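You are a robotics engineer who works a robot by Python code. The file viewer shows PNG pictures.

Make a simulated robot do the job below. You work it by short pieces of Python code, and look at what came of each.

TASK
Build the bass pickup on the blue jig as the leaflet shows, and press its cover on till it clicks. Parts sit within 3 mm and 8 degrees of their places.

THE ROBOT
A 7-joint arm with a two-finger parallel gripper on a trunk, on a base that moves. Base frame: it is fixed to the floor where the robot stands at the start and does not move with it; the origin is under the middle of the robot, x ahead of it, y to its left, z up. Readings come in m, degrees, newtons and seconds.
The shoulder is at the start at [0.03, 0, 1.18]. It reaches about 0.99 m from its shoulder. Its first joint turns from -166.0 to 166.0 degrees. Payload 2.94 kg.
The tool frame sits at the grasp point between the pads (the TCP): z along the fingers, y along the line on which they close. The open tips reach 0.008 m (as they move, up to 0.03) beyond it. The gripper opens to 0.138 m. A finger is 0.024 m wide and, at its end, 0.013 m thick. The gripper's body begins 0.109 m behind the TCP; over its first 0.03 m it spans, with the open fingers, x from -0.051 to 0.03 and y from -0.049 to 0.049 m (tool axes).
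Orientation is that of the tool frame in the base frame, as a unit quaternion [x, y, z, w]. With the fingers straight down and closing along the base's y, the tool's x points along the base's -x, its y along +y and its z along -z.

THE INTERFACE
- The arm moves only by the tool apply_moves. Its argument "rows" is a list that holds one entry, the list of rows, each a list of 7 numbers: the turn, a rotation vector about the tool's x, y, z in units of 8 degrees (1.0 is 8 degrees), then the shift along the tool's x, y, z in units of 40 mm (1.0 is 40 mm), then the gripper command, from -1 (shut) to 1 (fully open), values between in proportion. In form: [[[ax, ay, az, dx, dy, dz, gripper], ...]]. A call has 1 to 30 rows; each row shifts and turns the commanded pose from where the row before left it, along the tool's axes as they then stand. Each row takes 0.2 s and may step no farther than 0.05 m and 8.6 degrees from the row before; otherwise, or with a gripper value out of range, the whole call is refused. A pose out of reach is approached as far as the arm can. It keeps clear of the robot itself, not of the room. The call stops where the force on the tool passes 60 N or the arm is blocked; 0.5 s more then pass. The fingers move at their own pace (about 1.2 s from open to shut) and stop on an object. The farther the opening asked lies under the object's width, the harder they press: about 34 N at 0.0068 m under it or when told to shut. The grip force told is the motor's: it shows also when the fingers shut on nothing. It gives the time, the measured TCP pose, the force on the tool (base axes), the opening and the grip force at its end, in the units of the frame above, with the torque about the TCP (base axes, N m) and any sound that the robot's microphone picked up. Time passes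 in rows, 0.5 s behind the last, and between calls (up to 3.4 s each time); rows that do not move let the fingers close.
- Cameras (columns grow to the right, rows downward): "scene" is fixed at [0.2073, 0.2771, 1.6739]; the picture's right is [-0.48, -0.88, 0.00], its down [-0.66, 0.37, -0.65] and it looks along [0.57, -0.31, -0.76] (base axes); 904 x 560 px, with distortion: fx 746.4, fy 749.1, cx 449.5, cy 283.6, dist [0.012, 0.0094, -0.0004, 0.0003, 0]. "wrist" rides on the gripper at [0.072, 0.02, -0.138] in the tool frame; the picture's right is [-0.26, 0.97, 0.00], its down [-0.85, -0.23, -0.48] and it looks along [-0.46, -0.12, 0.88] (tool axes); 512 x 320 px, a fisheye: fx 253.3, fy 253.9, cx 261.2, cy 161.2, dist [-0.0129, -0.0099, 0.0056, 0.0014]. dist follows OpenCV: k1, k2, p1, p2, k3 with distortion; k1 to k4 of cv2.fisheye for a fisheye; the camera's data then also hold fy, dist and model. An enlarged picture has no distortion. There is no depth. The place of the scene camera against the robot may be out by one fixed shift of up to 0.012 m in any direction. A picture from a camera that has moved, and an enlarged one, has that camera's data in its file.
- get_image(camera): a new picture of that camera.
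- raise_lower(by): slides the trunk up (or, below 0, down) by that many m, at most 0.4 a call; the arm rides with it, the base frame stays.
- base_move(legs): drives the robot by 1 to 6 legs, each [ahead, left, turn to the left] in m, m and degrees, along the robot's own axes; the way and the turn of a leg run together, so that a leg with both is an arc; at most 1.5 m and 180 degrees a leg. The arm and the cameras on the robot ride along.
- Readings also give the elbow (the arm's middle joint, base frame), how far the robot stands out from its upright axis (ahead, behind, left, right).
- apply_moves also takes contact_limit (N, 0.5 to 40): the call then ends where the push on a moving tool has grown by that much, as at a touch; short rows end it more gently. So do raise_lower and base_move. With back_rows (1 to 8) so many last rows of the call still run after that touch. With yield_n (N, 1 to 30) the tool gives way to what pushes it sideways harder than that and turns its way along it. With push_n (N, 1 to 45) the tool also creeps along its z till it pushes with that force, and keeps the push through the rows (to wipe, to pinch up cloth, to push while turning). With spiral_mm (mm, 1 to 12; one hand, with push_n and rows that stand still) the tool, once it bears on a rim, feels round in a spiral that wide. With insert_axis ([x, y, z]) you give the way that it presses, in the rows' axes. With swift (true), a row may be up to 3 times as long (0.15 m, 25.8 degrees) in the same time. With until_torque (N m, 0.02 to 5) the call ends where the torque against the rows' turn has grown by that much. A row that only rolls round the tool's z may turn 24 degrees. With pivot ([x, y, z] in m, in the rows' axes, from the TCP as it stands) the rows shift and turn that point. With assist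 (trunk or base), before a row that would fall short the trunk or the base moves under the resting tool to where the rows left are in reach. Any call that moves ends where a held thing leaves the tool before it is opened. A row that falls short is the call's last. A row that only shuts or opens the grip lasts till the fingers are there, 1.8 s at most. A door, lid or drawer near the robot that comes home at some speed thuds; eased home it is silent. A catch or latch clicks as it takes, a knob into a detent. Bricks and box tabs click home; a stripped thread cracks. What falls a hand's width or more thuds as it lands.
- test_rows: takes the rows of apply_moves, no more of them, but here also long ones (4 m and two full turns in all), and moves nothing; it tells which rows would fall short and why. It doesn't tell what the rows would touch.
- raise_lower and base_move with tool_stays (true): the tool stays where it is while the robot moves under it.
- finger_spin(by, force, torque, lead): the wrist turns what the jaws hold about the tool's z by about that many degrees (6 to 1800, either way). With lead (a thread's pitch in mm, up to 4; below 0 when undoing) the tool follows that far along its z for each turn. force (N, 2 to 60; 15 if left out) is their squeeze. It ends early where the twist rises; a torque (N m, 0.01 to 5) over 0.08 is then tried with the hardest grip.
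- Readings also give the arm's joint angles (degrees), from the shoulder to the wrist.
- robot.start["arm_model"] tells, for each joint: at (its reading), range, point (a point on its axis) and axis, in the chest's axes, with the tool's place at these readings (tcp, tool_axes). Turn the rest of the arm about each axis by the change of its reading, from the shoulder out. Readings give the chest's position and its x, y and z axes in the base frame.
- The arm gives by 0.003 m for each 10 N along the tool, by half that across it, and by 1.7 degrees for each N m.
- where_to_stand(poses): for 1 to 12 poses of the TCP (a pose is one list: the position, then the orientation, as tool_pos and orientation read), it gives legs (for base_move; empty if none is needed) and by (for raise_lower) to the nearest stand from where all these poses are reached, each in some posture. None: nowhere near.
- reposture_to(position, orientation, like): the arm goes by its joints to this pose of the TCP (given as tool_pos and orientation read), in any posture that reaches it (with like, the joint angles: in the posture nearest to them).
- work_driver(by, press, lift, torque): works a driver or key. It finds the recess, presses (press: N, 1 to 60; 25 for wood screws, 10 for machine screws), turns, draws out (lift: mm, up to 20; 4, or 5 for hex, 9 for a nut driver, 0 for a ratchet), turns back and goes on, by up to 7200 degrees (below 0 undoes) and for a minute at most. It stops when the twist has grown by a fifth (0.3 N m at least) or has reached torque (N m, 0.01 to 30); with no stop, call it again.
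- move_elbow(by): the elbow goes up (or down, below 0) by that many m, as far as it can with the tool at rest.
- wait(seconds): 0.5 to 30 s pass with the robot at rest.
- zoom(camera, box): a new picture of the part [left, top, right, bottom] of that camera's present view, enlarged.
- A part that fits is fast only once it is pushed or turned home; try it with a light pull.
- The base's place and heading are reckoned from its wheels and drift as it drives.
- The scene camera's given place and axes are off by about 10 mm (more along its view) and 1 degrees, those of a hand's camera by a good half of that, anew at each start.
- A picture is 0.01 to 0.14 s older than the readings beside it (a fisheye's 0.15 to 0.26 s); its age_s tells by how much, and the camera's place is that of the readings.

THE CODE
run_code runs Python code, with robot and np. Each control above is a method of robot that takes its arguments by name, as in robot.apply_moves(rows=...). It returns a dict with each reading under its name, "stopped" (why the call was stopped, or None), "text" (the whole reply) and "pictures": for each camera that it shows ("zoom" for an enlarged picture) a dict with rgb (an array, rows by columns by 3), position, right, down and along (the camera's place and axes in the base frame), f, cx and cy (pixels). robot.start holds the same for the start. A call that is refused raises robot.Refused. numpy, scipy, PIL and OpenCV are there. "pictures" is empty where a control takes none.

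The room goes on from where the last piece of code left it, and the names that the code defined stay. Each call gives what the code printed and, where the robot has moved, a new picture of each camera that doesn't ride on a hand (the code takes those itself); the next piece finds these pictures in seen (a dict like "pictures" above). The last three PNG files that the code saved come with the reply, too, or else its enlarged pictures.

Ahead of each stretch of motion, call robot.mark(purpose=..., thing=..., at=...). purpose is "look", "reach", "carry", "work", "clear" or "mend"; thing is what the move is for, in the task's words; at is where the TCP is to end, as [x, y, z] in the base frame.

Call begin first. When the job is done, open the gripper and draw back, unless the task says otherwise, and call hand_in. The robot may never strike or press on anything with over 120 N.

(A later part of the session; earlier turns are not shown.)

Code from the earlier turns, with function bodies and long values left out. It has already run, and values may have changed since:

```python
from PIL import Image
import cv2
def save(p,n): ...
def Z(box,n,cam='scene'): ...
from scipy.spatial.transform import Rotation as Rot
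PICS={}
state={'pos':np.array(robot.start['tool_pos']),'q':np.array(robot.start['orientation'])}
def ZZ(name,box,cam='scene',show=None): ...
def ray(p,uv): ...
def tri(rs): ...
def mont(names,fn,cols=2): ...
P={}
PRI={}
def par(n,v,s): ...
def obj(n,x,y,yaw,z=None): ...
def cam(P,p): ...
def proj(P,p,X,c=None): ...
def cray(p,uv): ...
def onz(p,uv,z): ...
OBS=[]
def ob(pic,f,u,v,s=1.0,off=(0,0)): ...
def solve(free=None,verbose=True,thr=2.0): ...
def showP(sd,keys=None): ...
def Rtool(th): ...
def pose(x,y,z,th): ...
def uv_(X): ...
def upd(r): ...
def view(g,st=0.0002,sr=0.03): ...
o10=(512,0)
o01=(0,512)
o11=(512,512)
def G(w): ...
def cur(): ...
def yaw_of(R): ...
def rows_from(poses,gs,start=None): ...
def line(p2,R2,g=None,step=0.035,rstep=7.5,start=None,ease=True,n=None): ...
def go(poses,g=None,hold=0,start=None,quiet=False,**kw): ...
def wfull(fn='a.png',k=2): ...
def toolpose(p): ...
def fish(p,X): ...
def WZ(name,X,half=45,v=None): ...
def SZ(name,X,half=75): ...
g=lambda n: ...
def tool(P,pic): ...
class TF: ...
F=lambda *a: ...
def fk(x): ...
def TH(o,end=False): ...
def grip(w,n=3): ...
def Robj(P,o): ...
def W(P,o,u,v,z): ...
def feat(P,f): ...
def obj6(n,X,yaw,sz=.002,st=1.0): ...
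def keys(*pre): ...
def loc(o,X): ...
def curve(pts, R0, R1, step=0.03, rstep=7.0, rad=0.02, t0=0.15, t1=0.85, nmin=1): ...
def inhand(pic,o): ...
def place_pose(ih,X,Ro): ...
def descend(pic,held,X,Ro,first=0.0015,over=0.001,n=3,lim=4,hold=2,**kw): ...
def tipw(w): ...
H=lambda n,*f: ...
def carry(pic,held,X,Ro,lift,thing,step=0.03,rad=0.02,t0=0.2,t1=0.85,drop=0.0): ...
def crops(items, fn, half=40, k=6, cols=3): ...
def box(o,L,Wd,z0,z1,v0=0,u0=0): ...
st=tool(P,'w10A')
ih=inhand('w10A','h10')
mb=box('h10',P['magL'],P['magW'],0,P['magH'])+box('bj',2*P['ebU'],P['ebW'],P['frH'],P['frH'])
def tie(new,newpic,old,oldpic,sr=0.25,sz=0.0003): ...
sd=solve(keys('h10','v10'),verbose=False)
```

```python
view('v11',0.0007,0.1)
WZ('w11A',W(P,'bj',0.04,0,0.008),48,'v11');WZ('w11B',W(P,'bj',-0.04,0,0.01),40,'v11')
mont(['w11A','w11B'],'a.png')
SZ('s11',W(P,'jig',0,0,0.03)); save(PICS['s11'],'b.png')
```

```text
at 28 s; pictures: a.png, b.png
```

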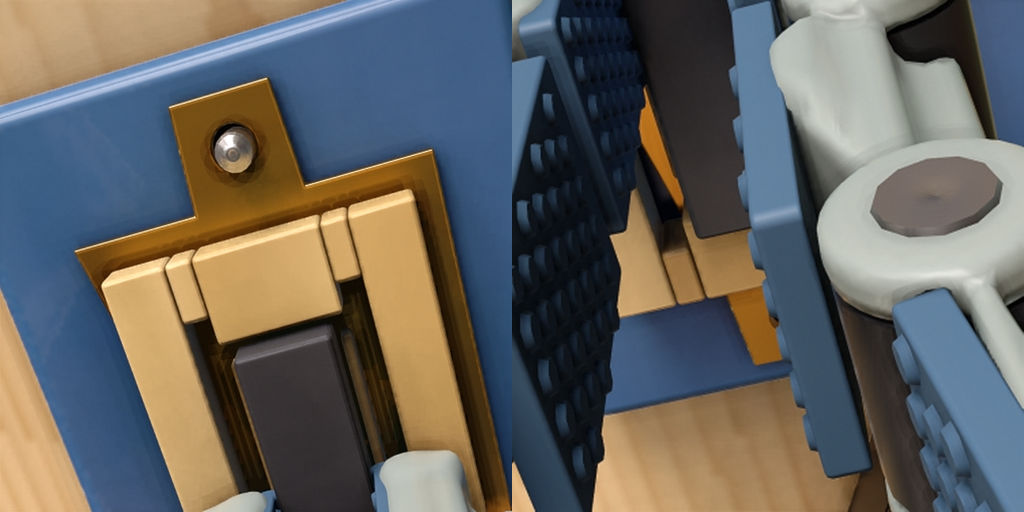

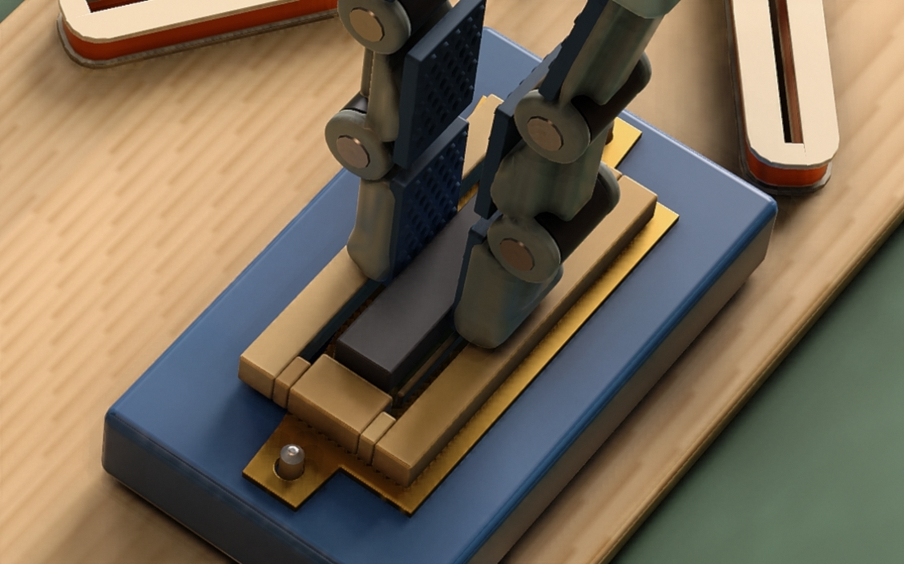

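```python
obj6('h11',W(P,'bj',0,0,0.006),P['bj_a'])
for f,u,v in [(('tab',1,1),169,106),(('tab',1,-1),267,77),(('pl',1,1),75,250),(('pl',1,-1),432,150),(('eb',1,1),219,345),(('eb',1,-1),343,310)]: ob('w11A',H('bj',*f),u,v,1.5)
ob('w11A',('pin',1),232,154,1.5);ob('w11B',H('bj','tab',-1,1),754,366,1.5,o10)
ob('w11A',H('h11','mag',1,1,1),234,363,2);ob('w11A',H('h11','mag',1,-1,1),329,336,2.5);ob('w11A',H('h11','mag',1,-1,0),332,323,2.5);ob('w11A',H('h11','mag',1,1,0),238,348,2.5);ob('w11B',H('h11','mag',-1,1,1),698,239,1.5,o10)
for f,u,v in [((-1,1,1),336,339),((-1,-1,1),391,375),((-1,-1,0),389,392)]: ob('s11',H('h11','mag',*f),u,v,1.5)
sd=solve(keys('h11','v11'),verbose=False);tie('h11','w11A','h10','w10A',0.3,0.0005);sd=solve(keys('h11','v11')); showP(sd,keys('h11','v11'))
for s_ in(1,-1): print(loc('bj',W(P,'h11',s_*P['magL']/2,0,0))*1000)
st=tool(P,'w11A'); print(st[0],state['pos']);ih=inhand('w11A','h11'); print(ih[0]*1000,ih[1].as_rotvec(degrees=True))
for sx,sy in[(1,1),(1,-1),(-1,1),(-1,-1)]: print(loc('bj',TF('w11A',sx,sy,.0142,'tip14')(P))*1000)
mb=box('h11',P['magL'],P['magW'],0,P['magH'])+box('bj',2*P['ebU'],P['ebW'],P['frH'],P['frH'])+box('bj',.06,.0167,.005,.005)
crops([('w11A',(285,350),mb),('s11',(365,360),mb),('w11B',(190,230),mb),('w11A',(285,350),[]),('s11',(365,360),[]),('w11B',(190,230),[])],'a.png',half=65,k=4)
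```

```text
predicted [ 0.6485 -0.0879  0.9006] [-68.2434   0.0924   0.0626]
rms 1.0319010037317573
   w0B ('tab', 1, -1) [0.6 3.3]
   w0B ('fr', 1, 1) [ 2.1 -0.9]
   w1D ('bl1', -1, 0, 1) [-0.7  3.4]
   w4A ('fr', 1, -1) [0.9 3.5]
   w9A ('@', 'h9', 'mag', 1, -1, 0) [-5.  -0.8]
v11_tx=0.19(0.28)  v11_rx=-0.01(0.09)  v11_ty=-0.39(0.26)  v11_ry=-0.01(0.09)  v11_tz=0.24(0.33)  v11_rz=0.11(0.08)  h11_x=648.48(0.13)  h11_y=-88.05(0.15)  h11_z=31.69(0.27)  h11_a=-68.27(0.19)  h11_p=-0.31(4.98)  h11_q=0.34(5.17)
[32.6017 -0.1505  7.8745]
[-33.0321  -0.2138   7.8546]
[ 0.6487 -0.0881  0.9317] [ 0.65   -0.0883  0.9311]
[ 0.1953  0.1317 30.847 ] [-179.9612   -0.0579    0.9172]
[11.6548 -7.4191 10.4214]
[11.631   7.358  10.4171]
[-12.3996  -7.4577  10.6593]
[-12.4234   7.3193  10.655 ]
at 28 s; pictures: a.png
```

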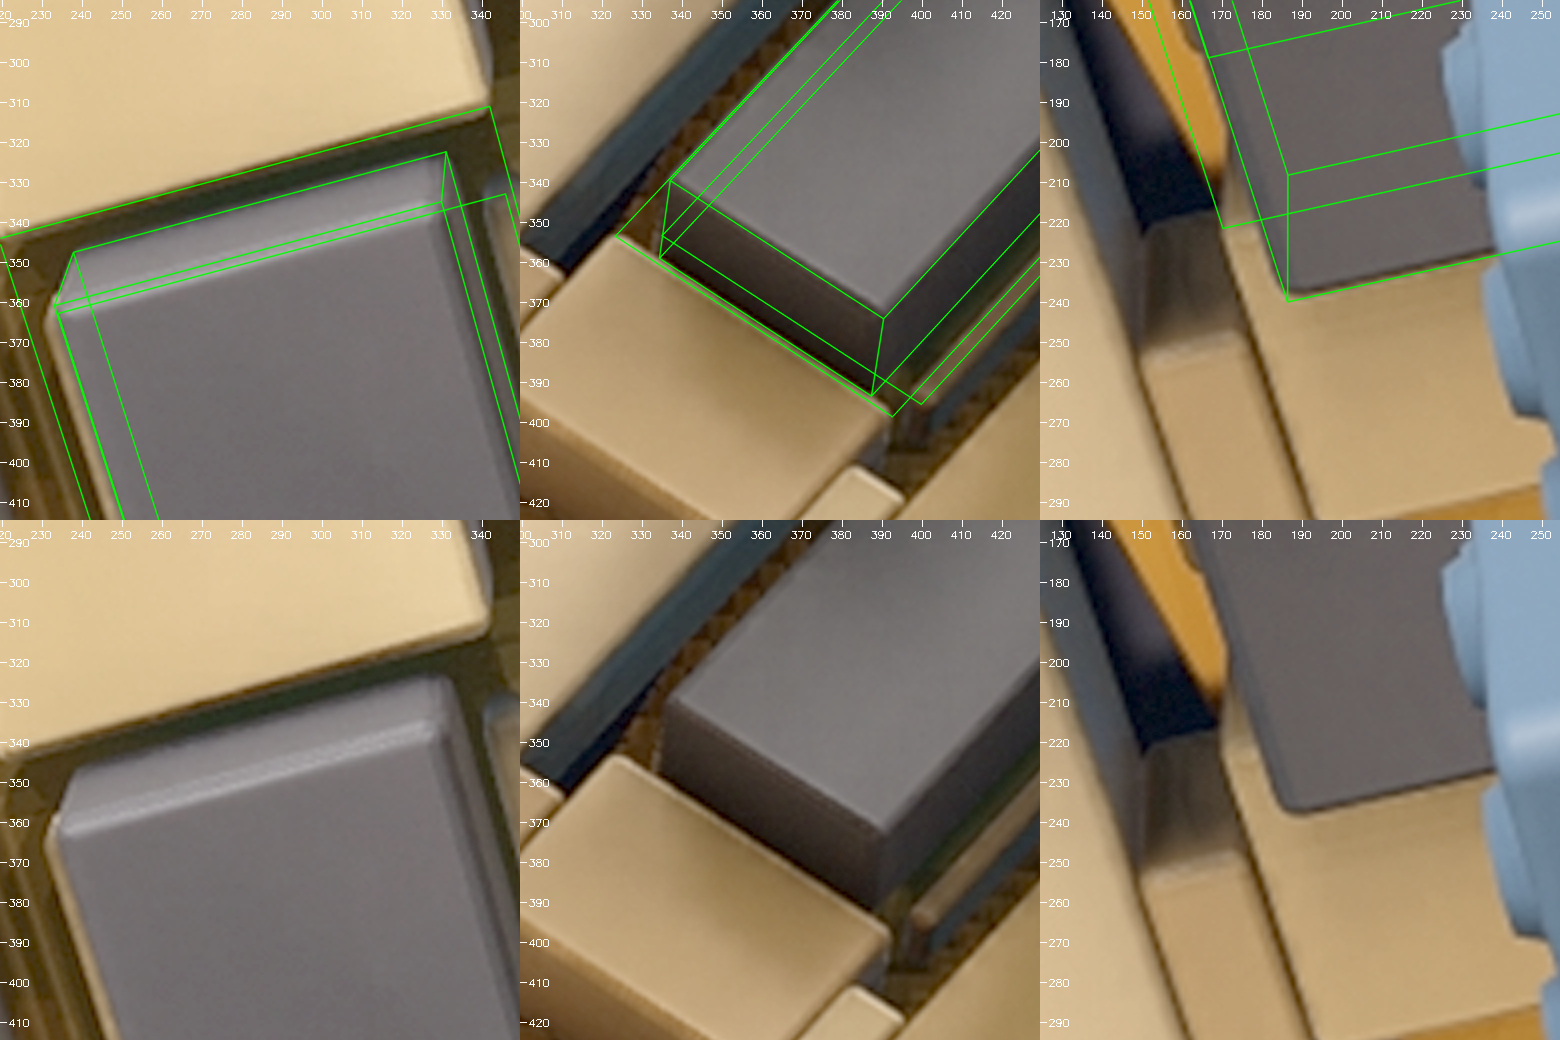

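```python
robot.mark(purpose='clear',thing='magnet',at=[float(x) for x in state['pos']])
r=grip(0.0155,3); print(r['text'])
WZ('w12A',W(P,'bj',0.04,0,0.008),48,'v11');WZ('w12B',W(P,'bj',-0.04,0,0.01),40,'v11')
mont(['w12A','w12B'],'a.png')
SZ('s12',W(P,'jig',0,0,0.03)); save(PICS['s12'],'b.png')
```

```text
t 28.8 None pos [0.6499, -0.0884, 0.9314] [0.828, -0.561, -0.004, -0.002] F [-0.05, -0.09, 1.25] M [0.0, -0.04, 0.0] w 0.015 0.1
time_s: 28.8
tool_pos: [0.6499, -0.0884, 0.9314]
orientation: [0.828, -0.561, -0.004, -0.002]
force: [-0.6, -1.0, 1.2]
mean force: [-0.05, -0.09, 1.25]
moment: [0.0, -0.04, 0.0]
gripper_width: 0.015
gripper_force: 0.1
joint angles: [0.6, 32.6, 1.3, 111.2, -0.3, 36.3, -89.6]
elbow: [0.4328, -0.1805, 1.4659]
joints allow a turn about the tool's z of: [310.0, -130.0]
trunk travel left (down, up): [-0.401, 0.052]
robot x, y, heading: [0.2, -0.2699, 21.3]
stands out: [0.534, 0.283, 0.283, 0.283]
chest position: [0.1975, -0.2715, 1.1811]
chest axes: [[0.9311, 0.3647, 0.0001], [-0.3647, 0.9311, 0.0], [-0.0001, 0.0, 1.0]]
at 29 s; pictures: scene, a.png, b.png
```

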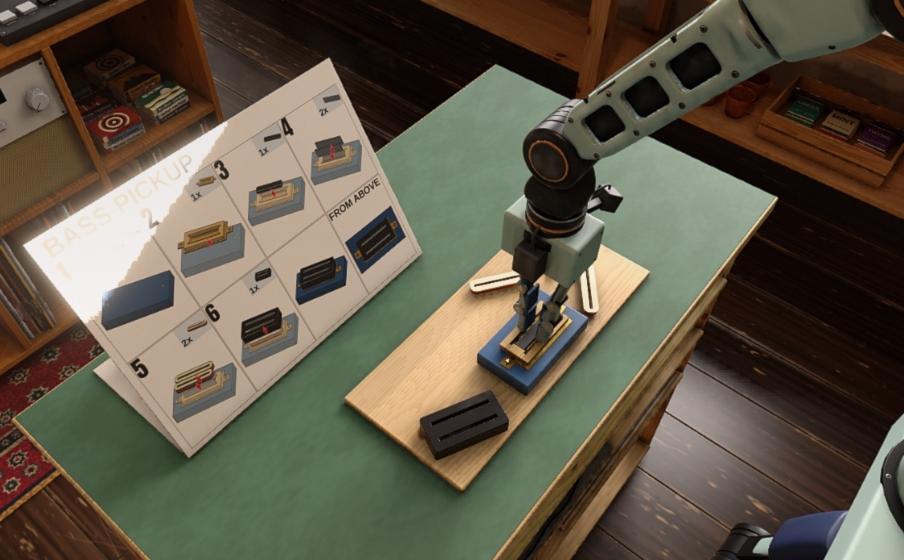

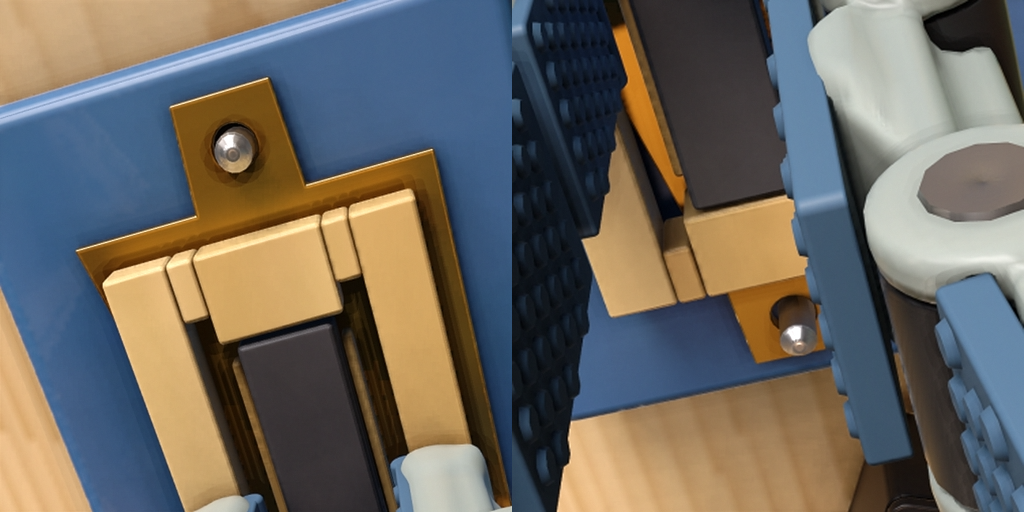

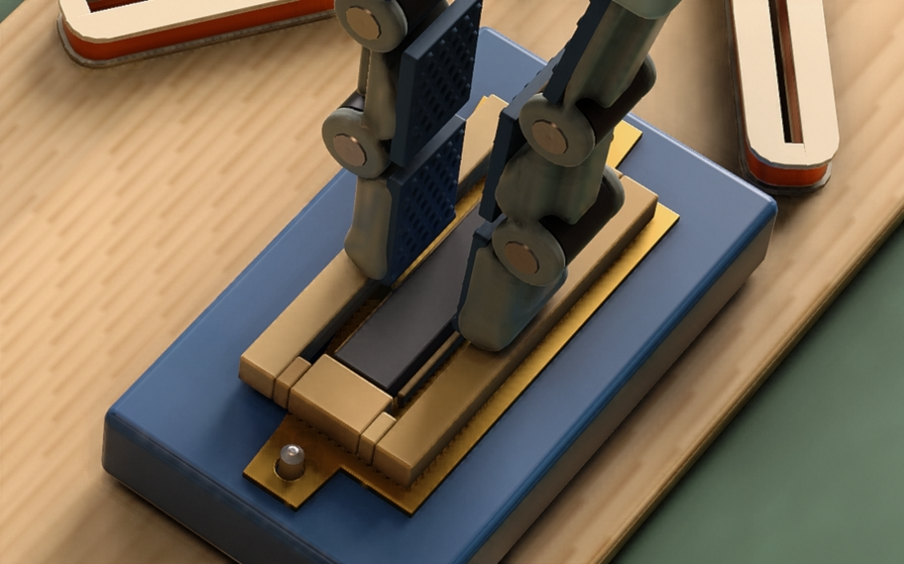

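```python
for a,b in [(('w12B',(694-512,211)),('s12',(335,355)))]:
    x,e=tri([cray(*a),cray(*b)]);print(loc('bj',x)*1000,e)
for pic,uv in [('w12A',(238,346)),('w12A',(332,321)),('s12',(335,355)),('s12',(389,391))]: print(loc('bj',onz(pic,uv,P['zb']+P['bj_z']+0.0084))*1000)
st=tool(P,'w11A')
tg=W(P,'bl1',0,0,P['blH']+0.008+tipw(0.011)); R=Rtool(TH('jig'))
up=st[0]+[0,0,0.02]
path=curve([st[0],up,np.r_[tg[:2],up[2]],tg],st[1],R,step=0.035,rad=0.02)
robot.mark(purpose='reach',thing='first blade',at=[float(x) for x in tg-[0,0,0.016]])
r=go(path,[state['g']]*2+[G(0.011)]*(len(path)-2),start=st,hold=3)
```

```text
[-32.6457   6.963    8.7078] [np.float64(0.00016131098242204528), np.float64(0.00016131098242203333)]
[32.9547  6.4653  8.3999]
[32.9147 -7.1909  8.3999]
[-32.4564   6.9038   8.4001]
[-32.6312  -7.0871   8.4001]
t 31.0 stop: None pos [ 0.7923 -0.1915  0.9265] err mm [ 0.9692  0.7505 -0.2053] rot err [-0.13  0.22  0.06] F [0.8, -0.2, -0.2] M [0.02, 0.0, -0.02] w 0.0114 0.1
    ['mean force: [0.26, -0.13, -0.48]', "joints allow a turn about the tool's z of: [310.0, -100.0]"]
at 31 s; pictures: scene
```

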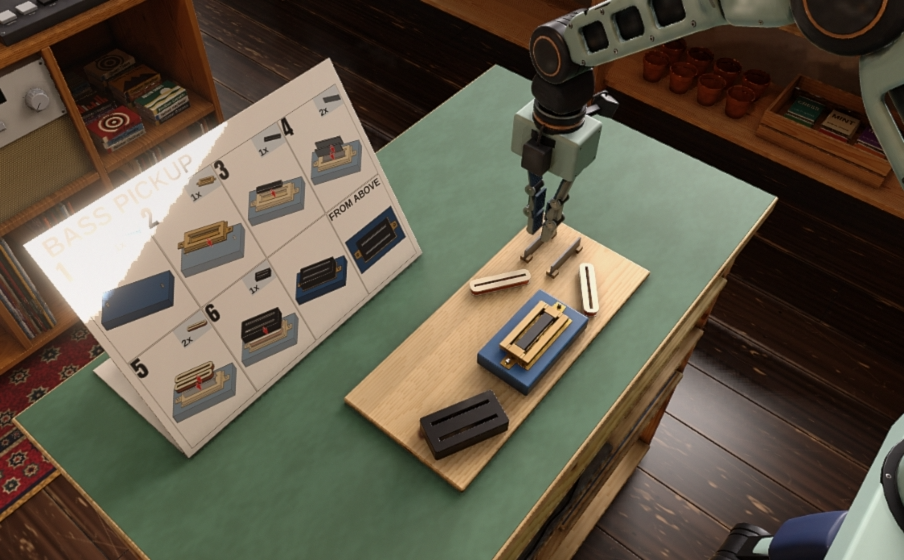

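```python
view('v13',0.0007,0.1)
tp,tR=cur()
WZ('w13A',W(P,'bl1',0.025,0,0.015),45,'v13');WZ('w13B',W(P,'bl2',0.02,0,0.015),55,'v13');WZ('w13C',tp+tR.apply([0,0,0.025]),40,'v13');WZ('w13D',W(P,'c1',0,0,0.01),50,'v13')
mont(['w13A','w13B','w13C','w13D'],'a.png')
SZ('s13',W(P,'bl1',0,-0.01,0.02)); SZ('s13j',W(P,'jig',0,0,0.03)); mont(['s13','s13j'],'b.png',1)
```

```text
at 31 s; pictures: a.png, b.png
```

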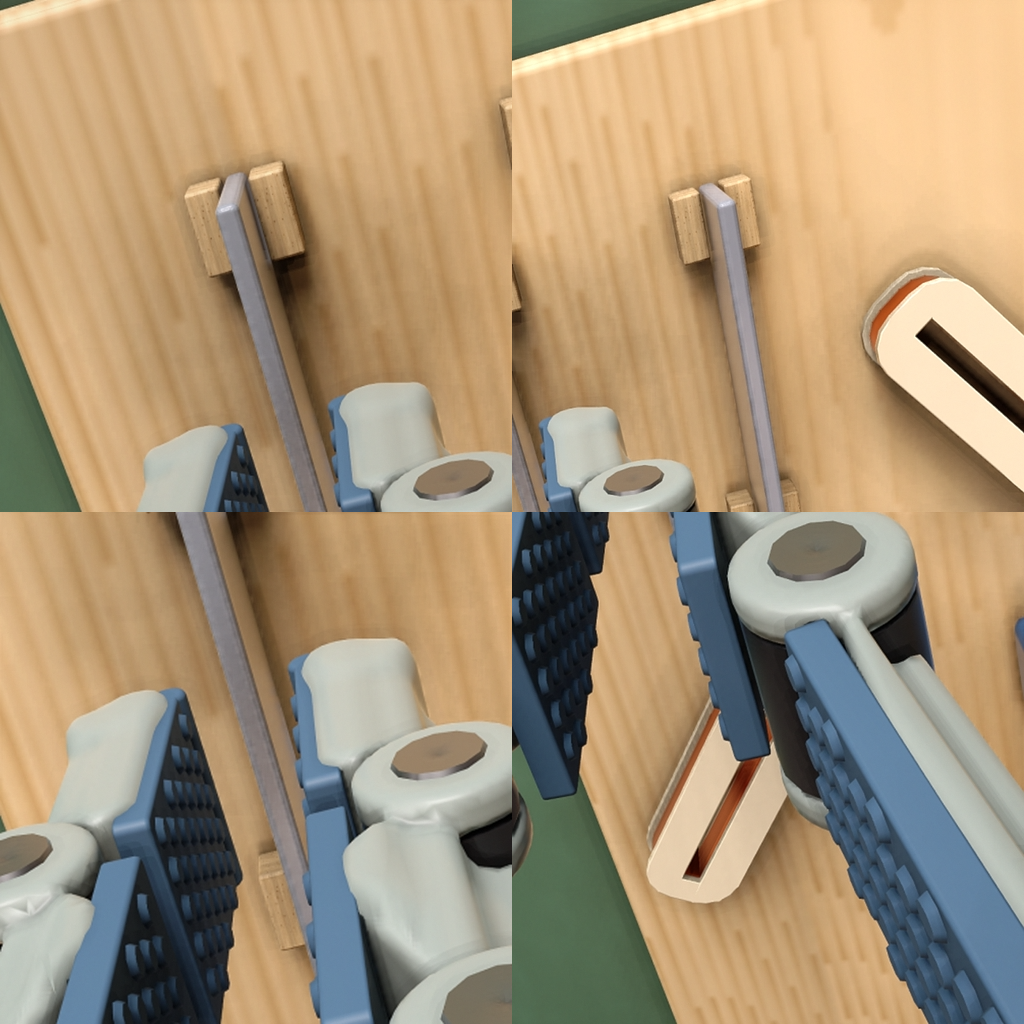

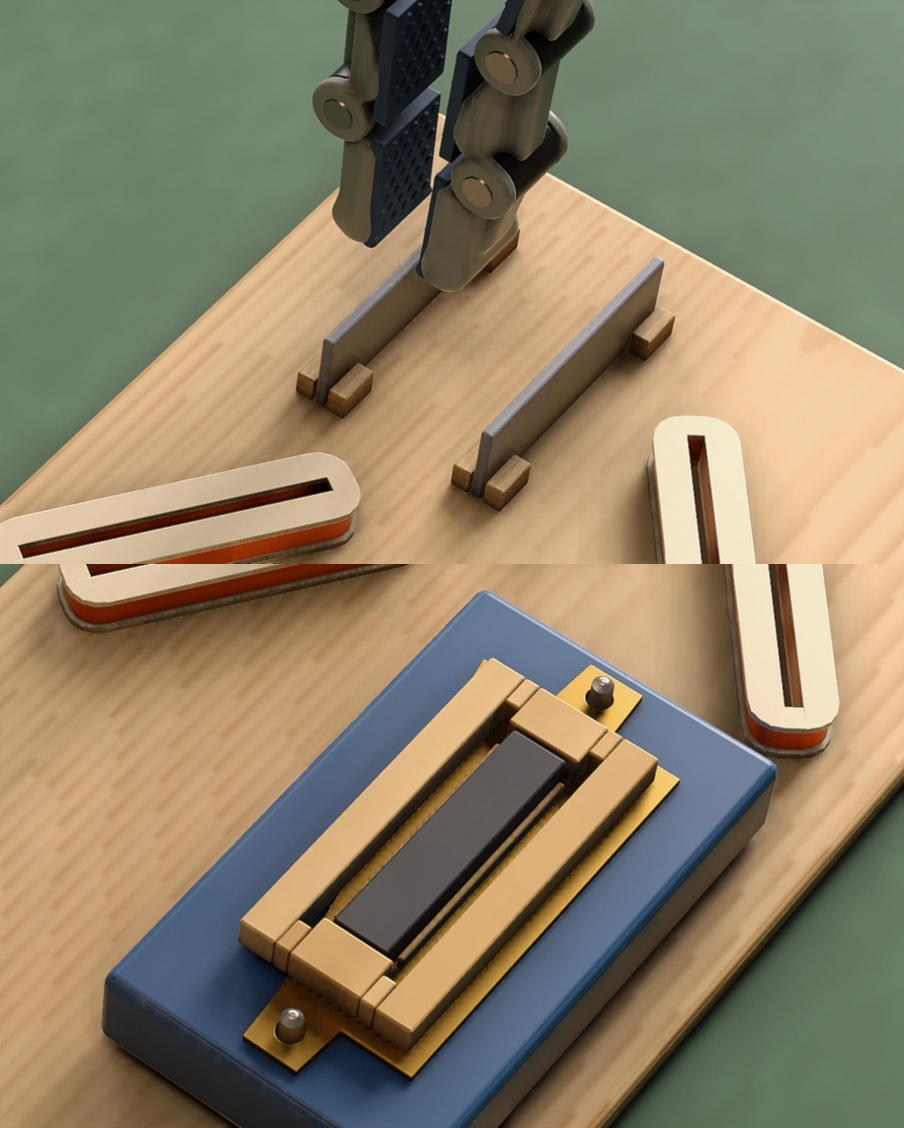

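```python
par('tip11',tipw(0.011),0.002)
obj6('bk',W(P,'bj',0,0,0),P['bj_a'],.0001,0.01)
def shift(p1,p2,c,h=22):
    a=g(p1)[c[1]-h:c[1]+h,c[0]-h:c[0]+h]; b=g(p2)
    wm=np.array([[1,0,c[0]-h],[0,1,c[1]-h]],np.float32)
    cc,wm=cv2.findTransformECC(a,b,wm,cv2.MOTION_TRANSLATION,(3,100,1e-5),None,3)
    return np.array([wm[0,2]-(c[0]-h),wm[1,2]-(c[1]-h)]),cc
for o_ in [o for o in OBS if o[0]=='s8j' and o[1][0]=='@']:
    s_,cc=shift('s8j','s13j',(int(o_[2][0]),int(o_[2][1])),12); print(o_[1],s_.round(2),round(cc,3))
    if cc>0.97: ob('s13j',('@','bk')+o_[1][2:],*(np.array(o_[2])+s_))
ob('w13A',('bl1',1,0,1),226,208,1.5);ob('w13A',('bl1',1,0,0),237,173,2);ob('w13B',('bl2',1,0,1),728,204,1.5,o10);ob('w13B',('bl2',1,0,0),707,184,2,o10)
ob('w13B',('c2',1,1),915,335,1.2,o10);ob('w13B',('c2',1,-1),932,318,1.2,o10);ob('w13D',('c1',-1,1),682,880,1.5,o11);ob('w13D',('c1',-1,-1),699,881,1.5,o11)
ob('w13C',F('w13C',1,-1,.0114,'tip11'),184,688,2,o01);ob('w13C',F('w13C',-1,-1,.0114,'tip11'),243,880,2,o01);ob('w13C',F('w13C',1,1,.0114,'tip11'),287,663,2,o01)
ob('s13',F('w13C',-1,-1,.0114,'tip11'),373,248,2);ob('s13',F('w13C',-1,1,.0114,'tip11'),417,271,2.5)
sd=solve(); showP(sd,keys('bk','v13','bl1','bl2','wc')+['zb','tip11','blH','blL','fty'])
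for sx,sy in[(1,1),(1,-1),(-1,1),(-1,-1)]: print(loc('bl1',TF('w13C',sx,sy,.0114,'tip11')(P))*1000)
st=tool(P,'w13A'); print(st[0],state['pos'])
for a,b in [((236,300),(262,300))]: pass
print([loc('bl1',onz('w13A',uv,P['zb']+P['blH']))*1000 for uv in [(216,211),(237,205),(307,511),(330,511)]])
crops([('w13A',(232,195),box('bl1',P['blL'],.003,0,P['blH'])),('s13',(325,370),box('bl1',P['blL'],.003,0,P['blH'])),('w13B',(205,195),box('bl2',P['blL'],.003,0,P['blH']))],'a.png',half=43,k=6)
```

```text
('@', 'bj', 'tab', -1, 1) [0.48 1.49] 0.995
('@', 'bj', 'tab', -1, -1) [0.22 1.27] 0.99
('@', 'bj', 'pl', 1, -1) [0.5  1.42] 0.997
('@', 'bj', 'pl', -1, -1) [0.32 1.45] 0.995
('@', 'bj', 'fr', 1, 1) [0.63 1.43] 0.998
('@', 'bj', 'fr', -1, 1) [0.26 1.75] 0.992
('@', 'bj', 'tab', 1, 1) [0.65 1.58] 0.996
('@', 'bj', 'tab', 1, -1) [0.44 1.47] 0.997
('@', 'bj', 'fr', 1, -1) [0.5 1.4] 0.997
rms 1.0295507972352202
   w0B ('tab', 1, -1) [0.6 3.3]
   w0B ('fr', 1, 1) [ 2. -1.]
   w1D ('bl1', -1, 0, 1) [-1.   3.3]
   w4A ('fr', 1, -1) [0.8 3.4]
wc_tx=-4.81(0.50)  wc_rx=-0.04(0.07)  wc_ty=1.66(0.49)  wc_ry=-0.12(0.06)  wc_tz=5.16(1.08)  wc_rz=-0.36(0.11)  bl1_x=791.65(0.61)  bl1_y=-192.05(0.57)  bl1_a=-68.06(0.29)  bl2_x=749.93(0.60)  bl2_y=-208.52(0.56)  bl2_a=-68.33(0.26)  v13_tx=-0.24(0.47)  v13_rx=-0.01(0.09)  v13_ty=-0.95(0.47)  v13_ry=0.00(0.09)  v13_tz=0.09(0.43)  v13_rz=0.02(0.08)  bk_x=648.59(0.45)  bk_y=-88.06(0.48)  bk_z=23.82(0.10)  bk_a=-68.26(0.13)  bk_p=-0.00(0.17)  bk_q=-0.00(0.17)  zb=869.13(1.14)  tip11=27.45(0.98)  blH=21.49(0.38)  blL=73.20(0.28)  fty=0.21(0.08)
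[11.3561 -6.4756 30.662 ]
[11.3793  5.3426 30.6074]
[-12.675   -6.4283  30.6697]
[-12.6518   5.3899  30.615 ]
[ 0.791  -0.1916  0.9272] [ 0.7923 -0.1915  0.9265]
[array([36.5095,  1.4609, 21.4886]), array([36.5312, -1.3267, 21.4886]), array([-6.6617,  1.4441, 21.4886]), array([-7.5124, -1.7107, 21.4886])]
at 31 s; pictures: a.png
```

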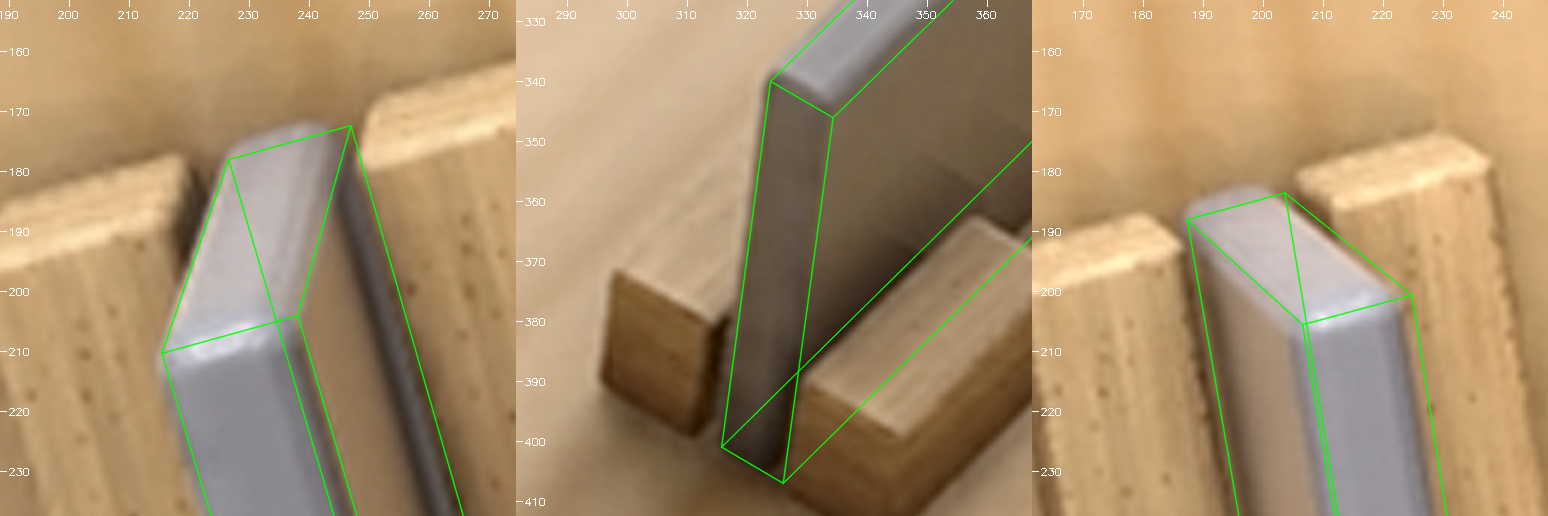

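```python
st=tool(P,'w13A'); R=Rtool(np.degrees(P['jig_a'])+180)
tg=W(P,'bl1',0,0,0.0138+tipw(0.003))
r=go(line(tg,R,start=st,n=3),start=st,hold=1)
r=grip(0.0,3)
```

```text
t 32.2 stop: None pos [ 0.7919 -0.1928  0.9076] err mm [ 0.2476 -0.7494 -1.8878] rot err [ 0.16 -0.38  0.1 ] F [0.2, 0.4, 0.2] M [-0.05, -0.01, -0.02] w 0.0114 0.0
    ["joints allow a turn about the tool's z of: [320.0, -100.0]"]
t 33.4 None pos [0.7919, -0.1928, 0.9075] [0.828, -0.56, 0.002, -0.003] F [0.05, 0.21, -0.13] M [0.0, 0.0, -0.01] w 0.0031 31.1
at 33 s; pictures: scene
```

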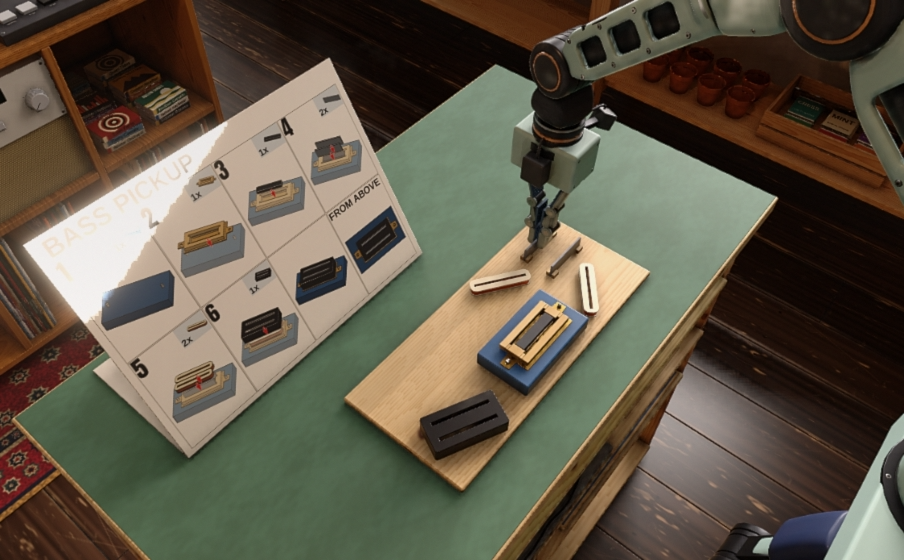

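```python
view('v14',0.0007,0.1)
tp,tR=cur()
WZ('w14A',W(P,'bl1',0.025,0,0.015),45,'v14');WZ('w14B',W(P,'bl2',0.02,0,0.015),55,'v14')
mont(['w14A','w14B'],'a.png')
SZ('s14',W(P,'bl1',0,-0.01,0.02)); save(PICS['s14'],'b.png')
```

```text
at 33 s; pictures: a.png, b.png
```

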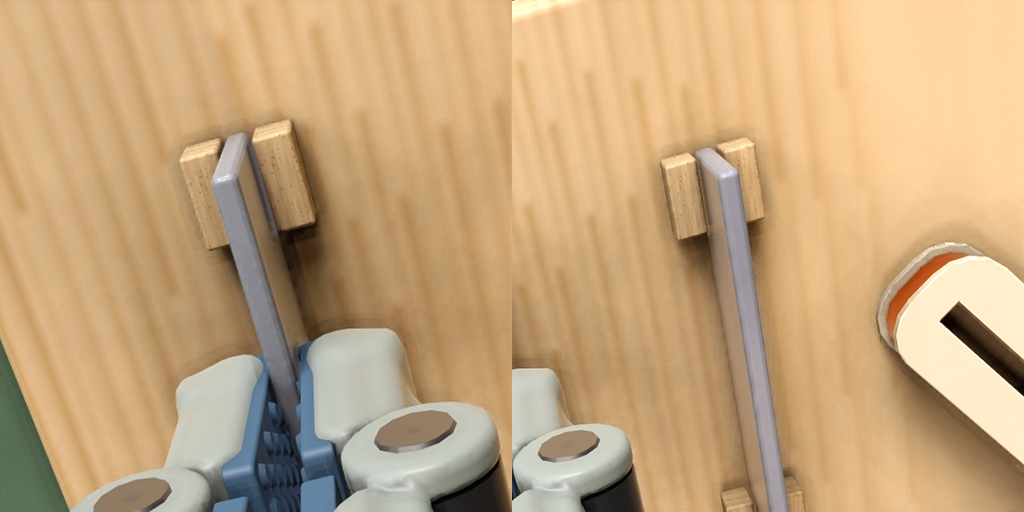

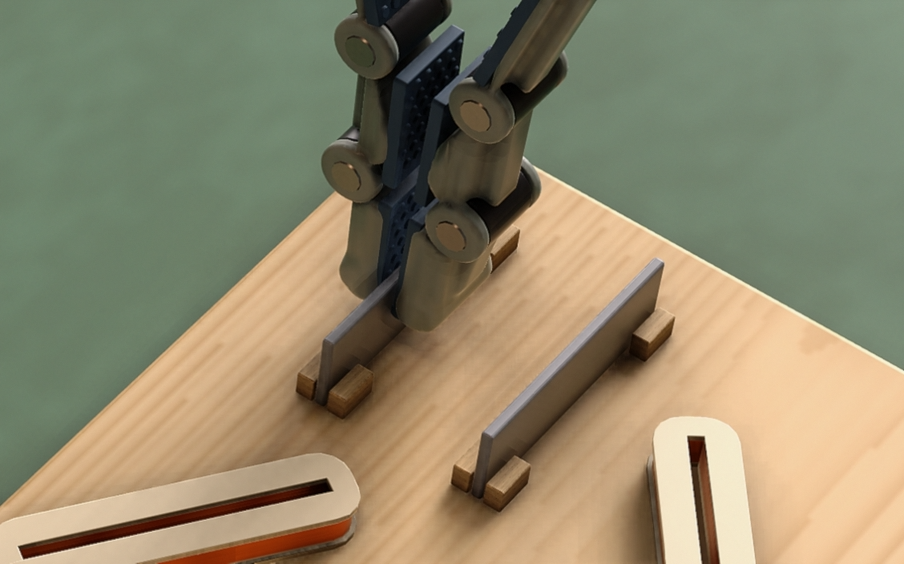

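```python
obj6('h14',W(P,'bl1',0,0,0),P['bl1_a'],1e-5,0.01); PRI['h14_q']=(0,np.radians(1))
ob('w14A',H('h14','bl1',1,0,1),224,178,1.5);ob('w14A',H('h14','bl1',1,0,0),237,133,2);ob('w14B',('bl2',1,0,1),728,174,1.5,o10);ob('w14B',('bl2',1,0,0),706,149,2,o10)
ob('w14B',('c2',1,1),940,321,1.2,o10);ob('w14B',('c2',1,-1),959,301,1.2,o10)
ob('s14',H('h14','bl1',-1,0,1),328,342,1.5);ob('s14',H('h14','bl1',-1,0,0),320,403,2)
sd=solve(); showP(sd,keys('h14','v14')+['blH','blL'])
st=tool(P,'w14A'); print(st[0],state['pos']);ih=inhand('w14A','h14'); print(ih[0]*1000,ih[1].as_rotvec(degrees=True))
r=carry('w14A','h14',W(P,'bk',0,0.011,P['frH']+0.003),Robj(P,'bk'),0.050,'first blade',drop=0.011)
```

```text
rms 1.0295785794528083
   w0B ('tab', 1, -1) [0.6 3.3]
   w0B ('fr', 1, 1) [ 2.1 -1. ]
   w1D ('bl1', -1, 0, 1) [-1.   3.4]
   w2D ('bl1', -1, 0, 1) [-3.  -0.1]
   w4A ('fr', 1, -1) [0.8 3.4]
v14_tx=-0.37(0.47)  v14_rx=0.07(0.10)  v14_ty=0.88(0.48)  v14_ry=0.02(0.09)  v14_tz=0.03(0.60)  v14_rz=-0.03(0.09)  h14_x=792.11(0.60)  h14_y=-192.27(0.57)  h14_z=0.00(0.01)  h14_a=-68.36(0.36)  h14_p=-0.00(0.17)  h14_q=-1.11(10.57)  blH=21.53(0.34)  blL=73.24(0.26)
[ 0.7921 -0.1922  0.9076] [ 0.7919 -0.1928  0.9075]
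[ 0.0812  0.2801 38.6132] [179.5402   0.2653   0.0408]
[[0.0, 0.0, 14.0], [-0.0, 0.0, 34.0], [-12.0, 10.0, 50.0], [-33.0, 26.0, 50.0], [-54.0, 44.0, 50.0], [-76.0, 62.0, 50.0], [-96.0, 78.0, 50.0], [-115.0, 93.0, 50.0], [-130.0, 105.0, 48.0], [-133.0, 108.0, 35.0]]
t 36.1 stop: None pos [ 0.6598 -0.0834  0.9448] err mm [0.9702 0.621  1.7145] rot err [ 0.14  0.24 -0.14] F [0.8, 0.5, -0.4] M [0.02, -0.01, -0.01] w 0.0031 31.1
    ['mean force: [0.19, 0.15, -0.75]', "joints allow a turn about the tool's z of: [310.0, -130.0]"]
at 36 s; pictures: scene
```

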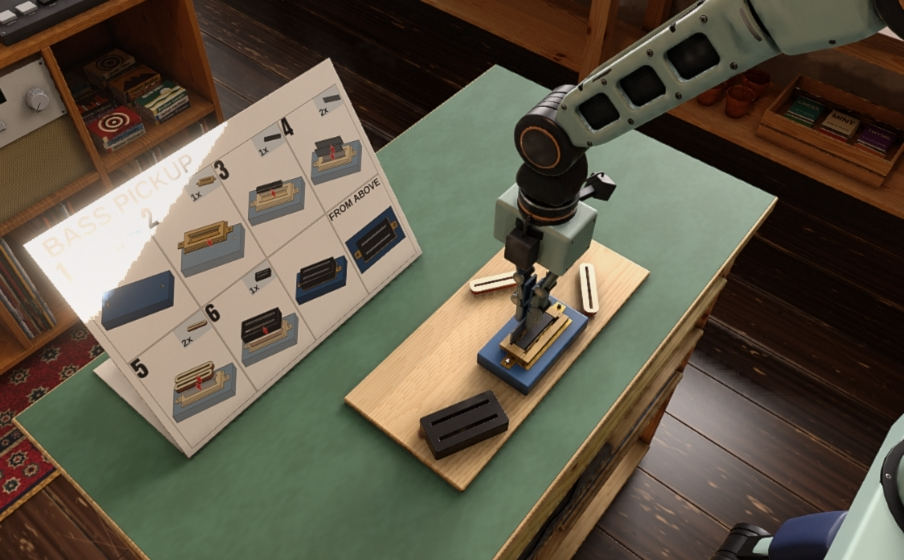

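```python
view('v15',0.0007,0.1)
WZ('w15A',W(P,'bk',0.038,0.003,0.012),48,'v15');WZ('w15B',W(P,'bk',0.03,0.011,0.02),30,'v15')
mont(['w15A','w15B'],'a.png')
SZ('s15',W(P,'jig',0,0,0.03)); save(PICS['s15'],'b.png')
```

```text
at 36 s; pictures: a.png, b.png
```

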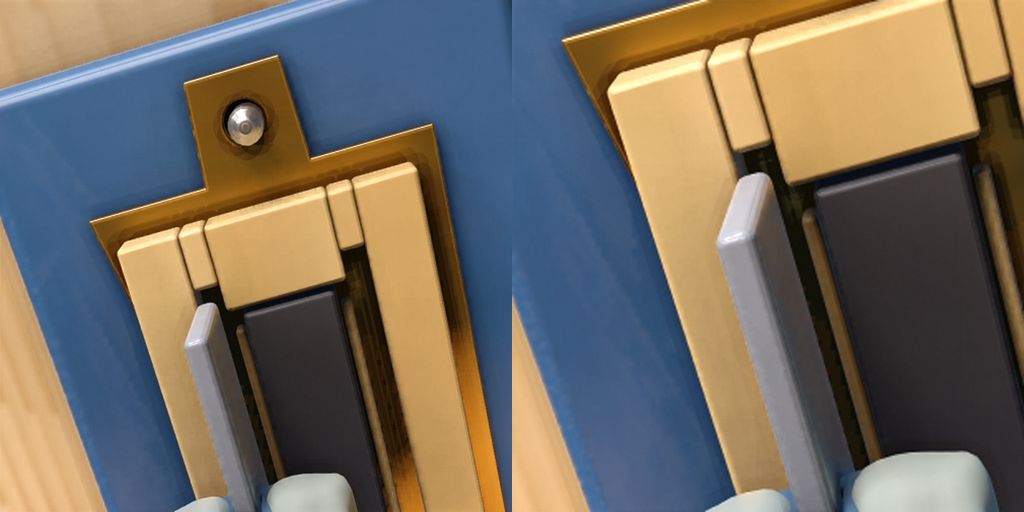

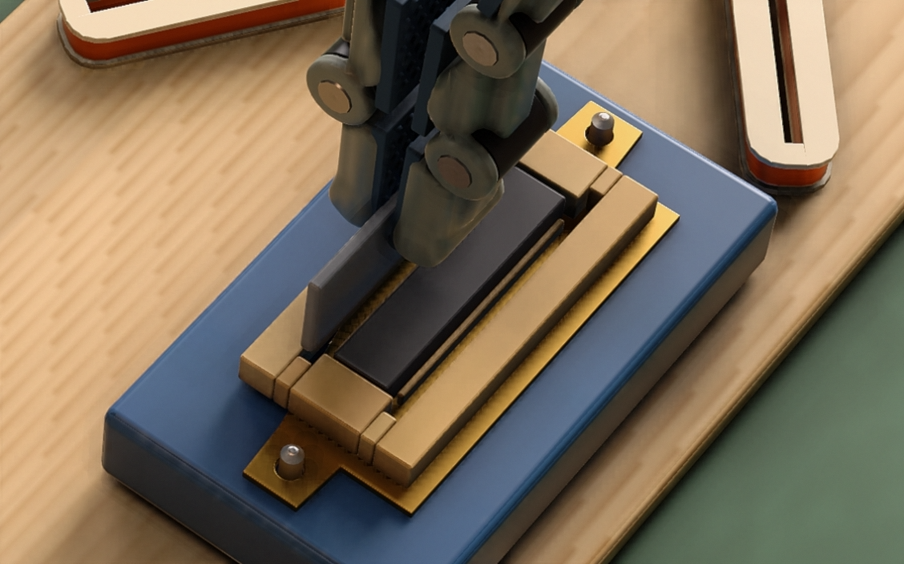

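```python
obj6('h15',W(P,'bk',0,0.011,0.013),P['bk_a'])
for f,u,v in [(('tab',1,1),183,83),(('tab',1,-1),278,55),(('pl',1,1),90,221),(('pl',1,-1),432,124),(('eb',1,1),228,311),(('eb',1,-1),346,278)]: ob('w15A',H('bk',*f),u,v,1.5)
ob('w15A',('pin',1),245,127,1.5)
ob('w15B',H('h15','bl1',1,0,1),734,241,2,o10);ob('w15B',H('h15','bl1',1,0,0),753,173,3,o10)
ob('s15',H('h15','bl1',-1,0,1),313,285,1.5);ob('s15',H('h15','bl1',-1,0,0),307,350,1.5)
sd=solve(keys('h15','v15'),verbose=False);tie('h15','w15A','h14','w14A',0.4,0.0004);sd=solve(keys('h15','v15')); showP(sd,keys('h15','v15'))
def ends(h,o,L,z=0):
    for s_ in(1,-1): print(loc(o,W(P,h,s_*L/2,0,z))*1000)
ends('h15','bk',P['blL'])
st=tool(P,'w15A'); print(st[0],state['pos']);ih=inhand('w15A','h15'); print(ih[0]*1000,ih[1].as_rotvec(degrees=True))
mb=box('h15',P['blL'],.0031,0,P['blH'])+box('bk',.0757,.004,P['frH'],P['frH'],0.011)
crops([('w15B',(240,190),mb),('s15',(310,325),mb),('w15B',(240,190),[]),('s15',(310,325),[])],'a.png',half=64,k=5,cols=2)
```

```text
predicted [ 0.6589 -0.0836  0.9061] [-68.4157   0.3266  -0.2793]
rms 1.048520697575065
   w0B ('tab', 1, -1) [0.6 3.3]
   w0B ('fr', 1, 1) [ 2.1 -1. ]
   w1D ('bl1', -1, 0, 1) [-1.   3.4]
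   w2D ('bl1', -1, 0, 1) [-3.  -0.1]
   w4A ('fr', 1, -1) [0.8 3.4]
   w15B ('@', 'h15', 'bl1', 1, 0, 0) [0.9 6.2]
v15_tx=-0.20(0.30)  v15_rx=0.03(0.09)  v15_ty=0.28(0.30)  v15_ry=0.02(0.09)  v15_tz=-0.26(0.52)  v15_rz=-0.00(0.09)  h15_x=658.73(0.20)  h15_y=-83.33(0.24)  h15_z=36.64(0.32)  h15_a=-68.21(0.27)  h15_p=-0.77(7.15)  h15_q=-8.00(6.28)
[35.8447 11.1711 12.847 ]
[-37.393   11.0883  12.7905]
[ 0.6591 -0.0836  0.9448] [ 0.6598 -0.0834  0.9448]
[-0.1951  0.3196 39.1141] [179.3568  -0.0549  -0.5343]
at 36 s; pictures: a.png
```

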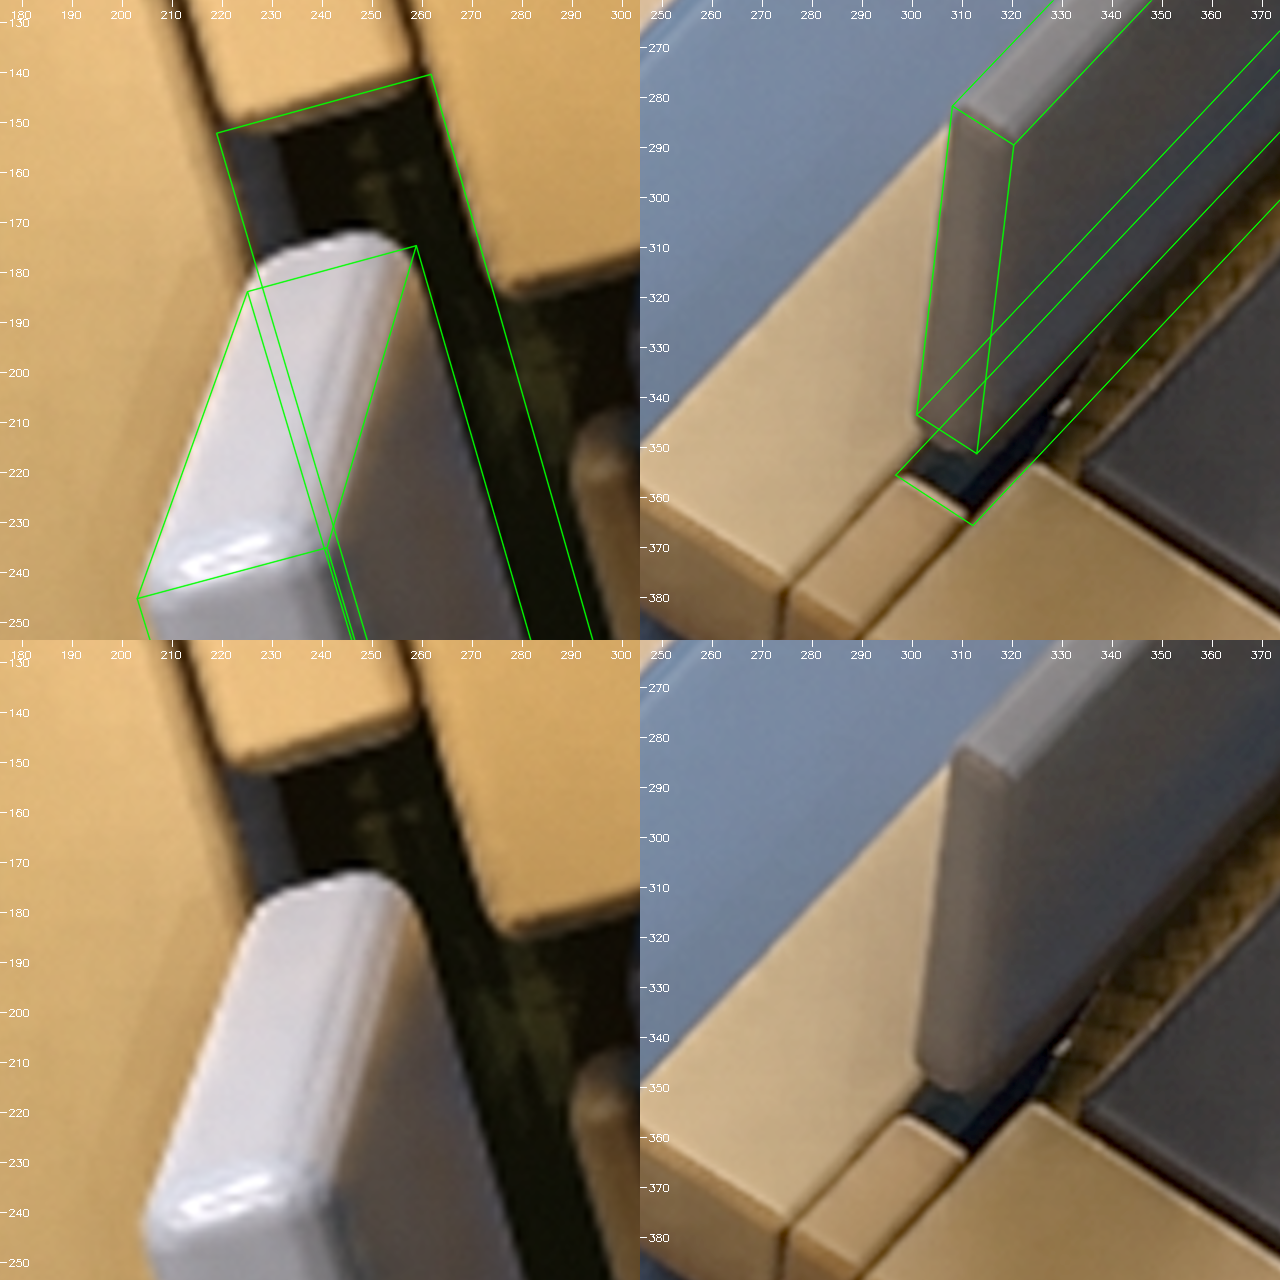

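```python
r=descend('w15A','h15',W(P,'bk',-0.0002,0.011,P['plT']),Robj(P,'bk')*Rot.from_euler('x',-0.2,degrees=True),first=0.001,over=0.001,lim=3,hold=3)
```

```text
move mm [ -0.0608  -0.6751 -12.827 ] [ 0.1367 -0.2234 -0.0647]
t 37.7 stop: stopped in row 5: the force on the tool changed by as much as was asked; the commanded pose now lies on the row's line, as far along as the tool got pos [ 0.6607 -0.084   0.9334] err mm [1.7051 0.3076 1.4531] rot err [-0.29 -0.26  0.07] F [-0.2, -0.4, 0.7] M [0.05, 0.01, 0.0] w 0.0031 30.6
    ["joints allow a turn about the tool's z of: [310.0, -130.0]", "stopped in row 5: the force on the tool changed by as much as was asked; the commanded pose now lies on the row's line, as far along as the tool got"]
at 38 s; pictures: scene
```

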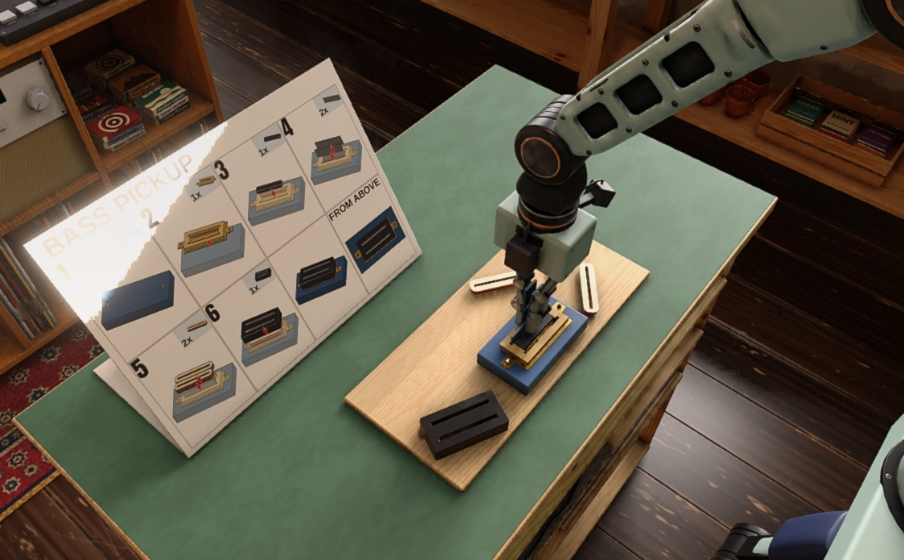

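```python
view('v16',0.0007,0.1)
WZ('w16A',W(P,'bk',0.038,0.003,0.012),48,'v16');WZ('w16B',W(P,'bk',0.03,0.011,0.012),30,'v16')
mont(['w16A','w16B'],'a.png')
SZ('s16',W(P,'jig',0,0,0.03)); save(PICS['s16'],'b.png')
```

```text
at 38 s; pictures: a.png, b.png
```

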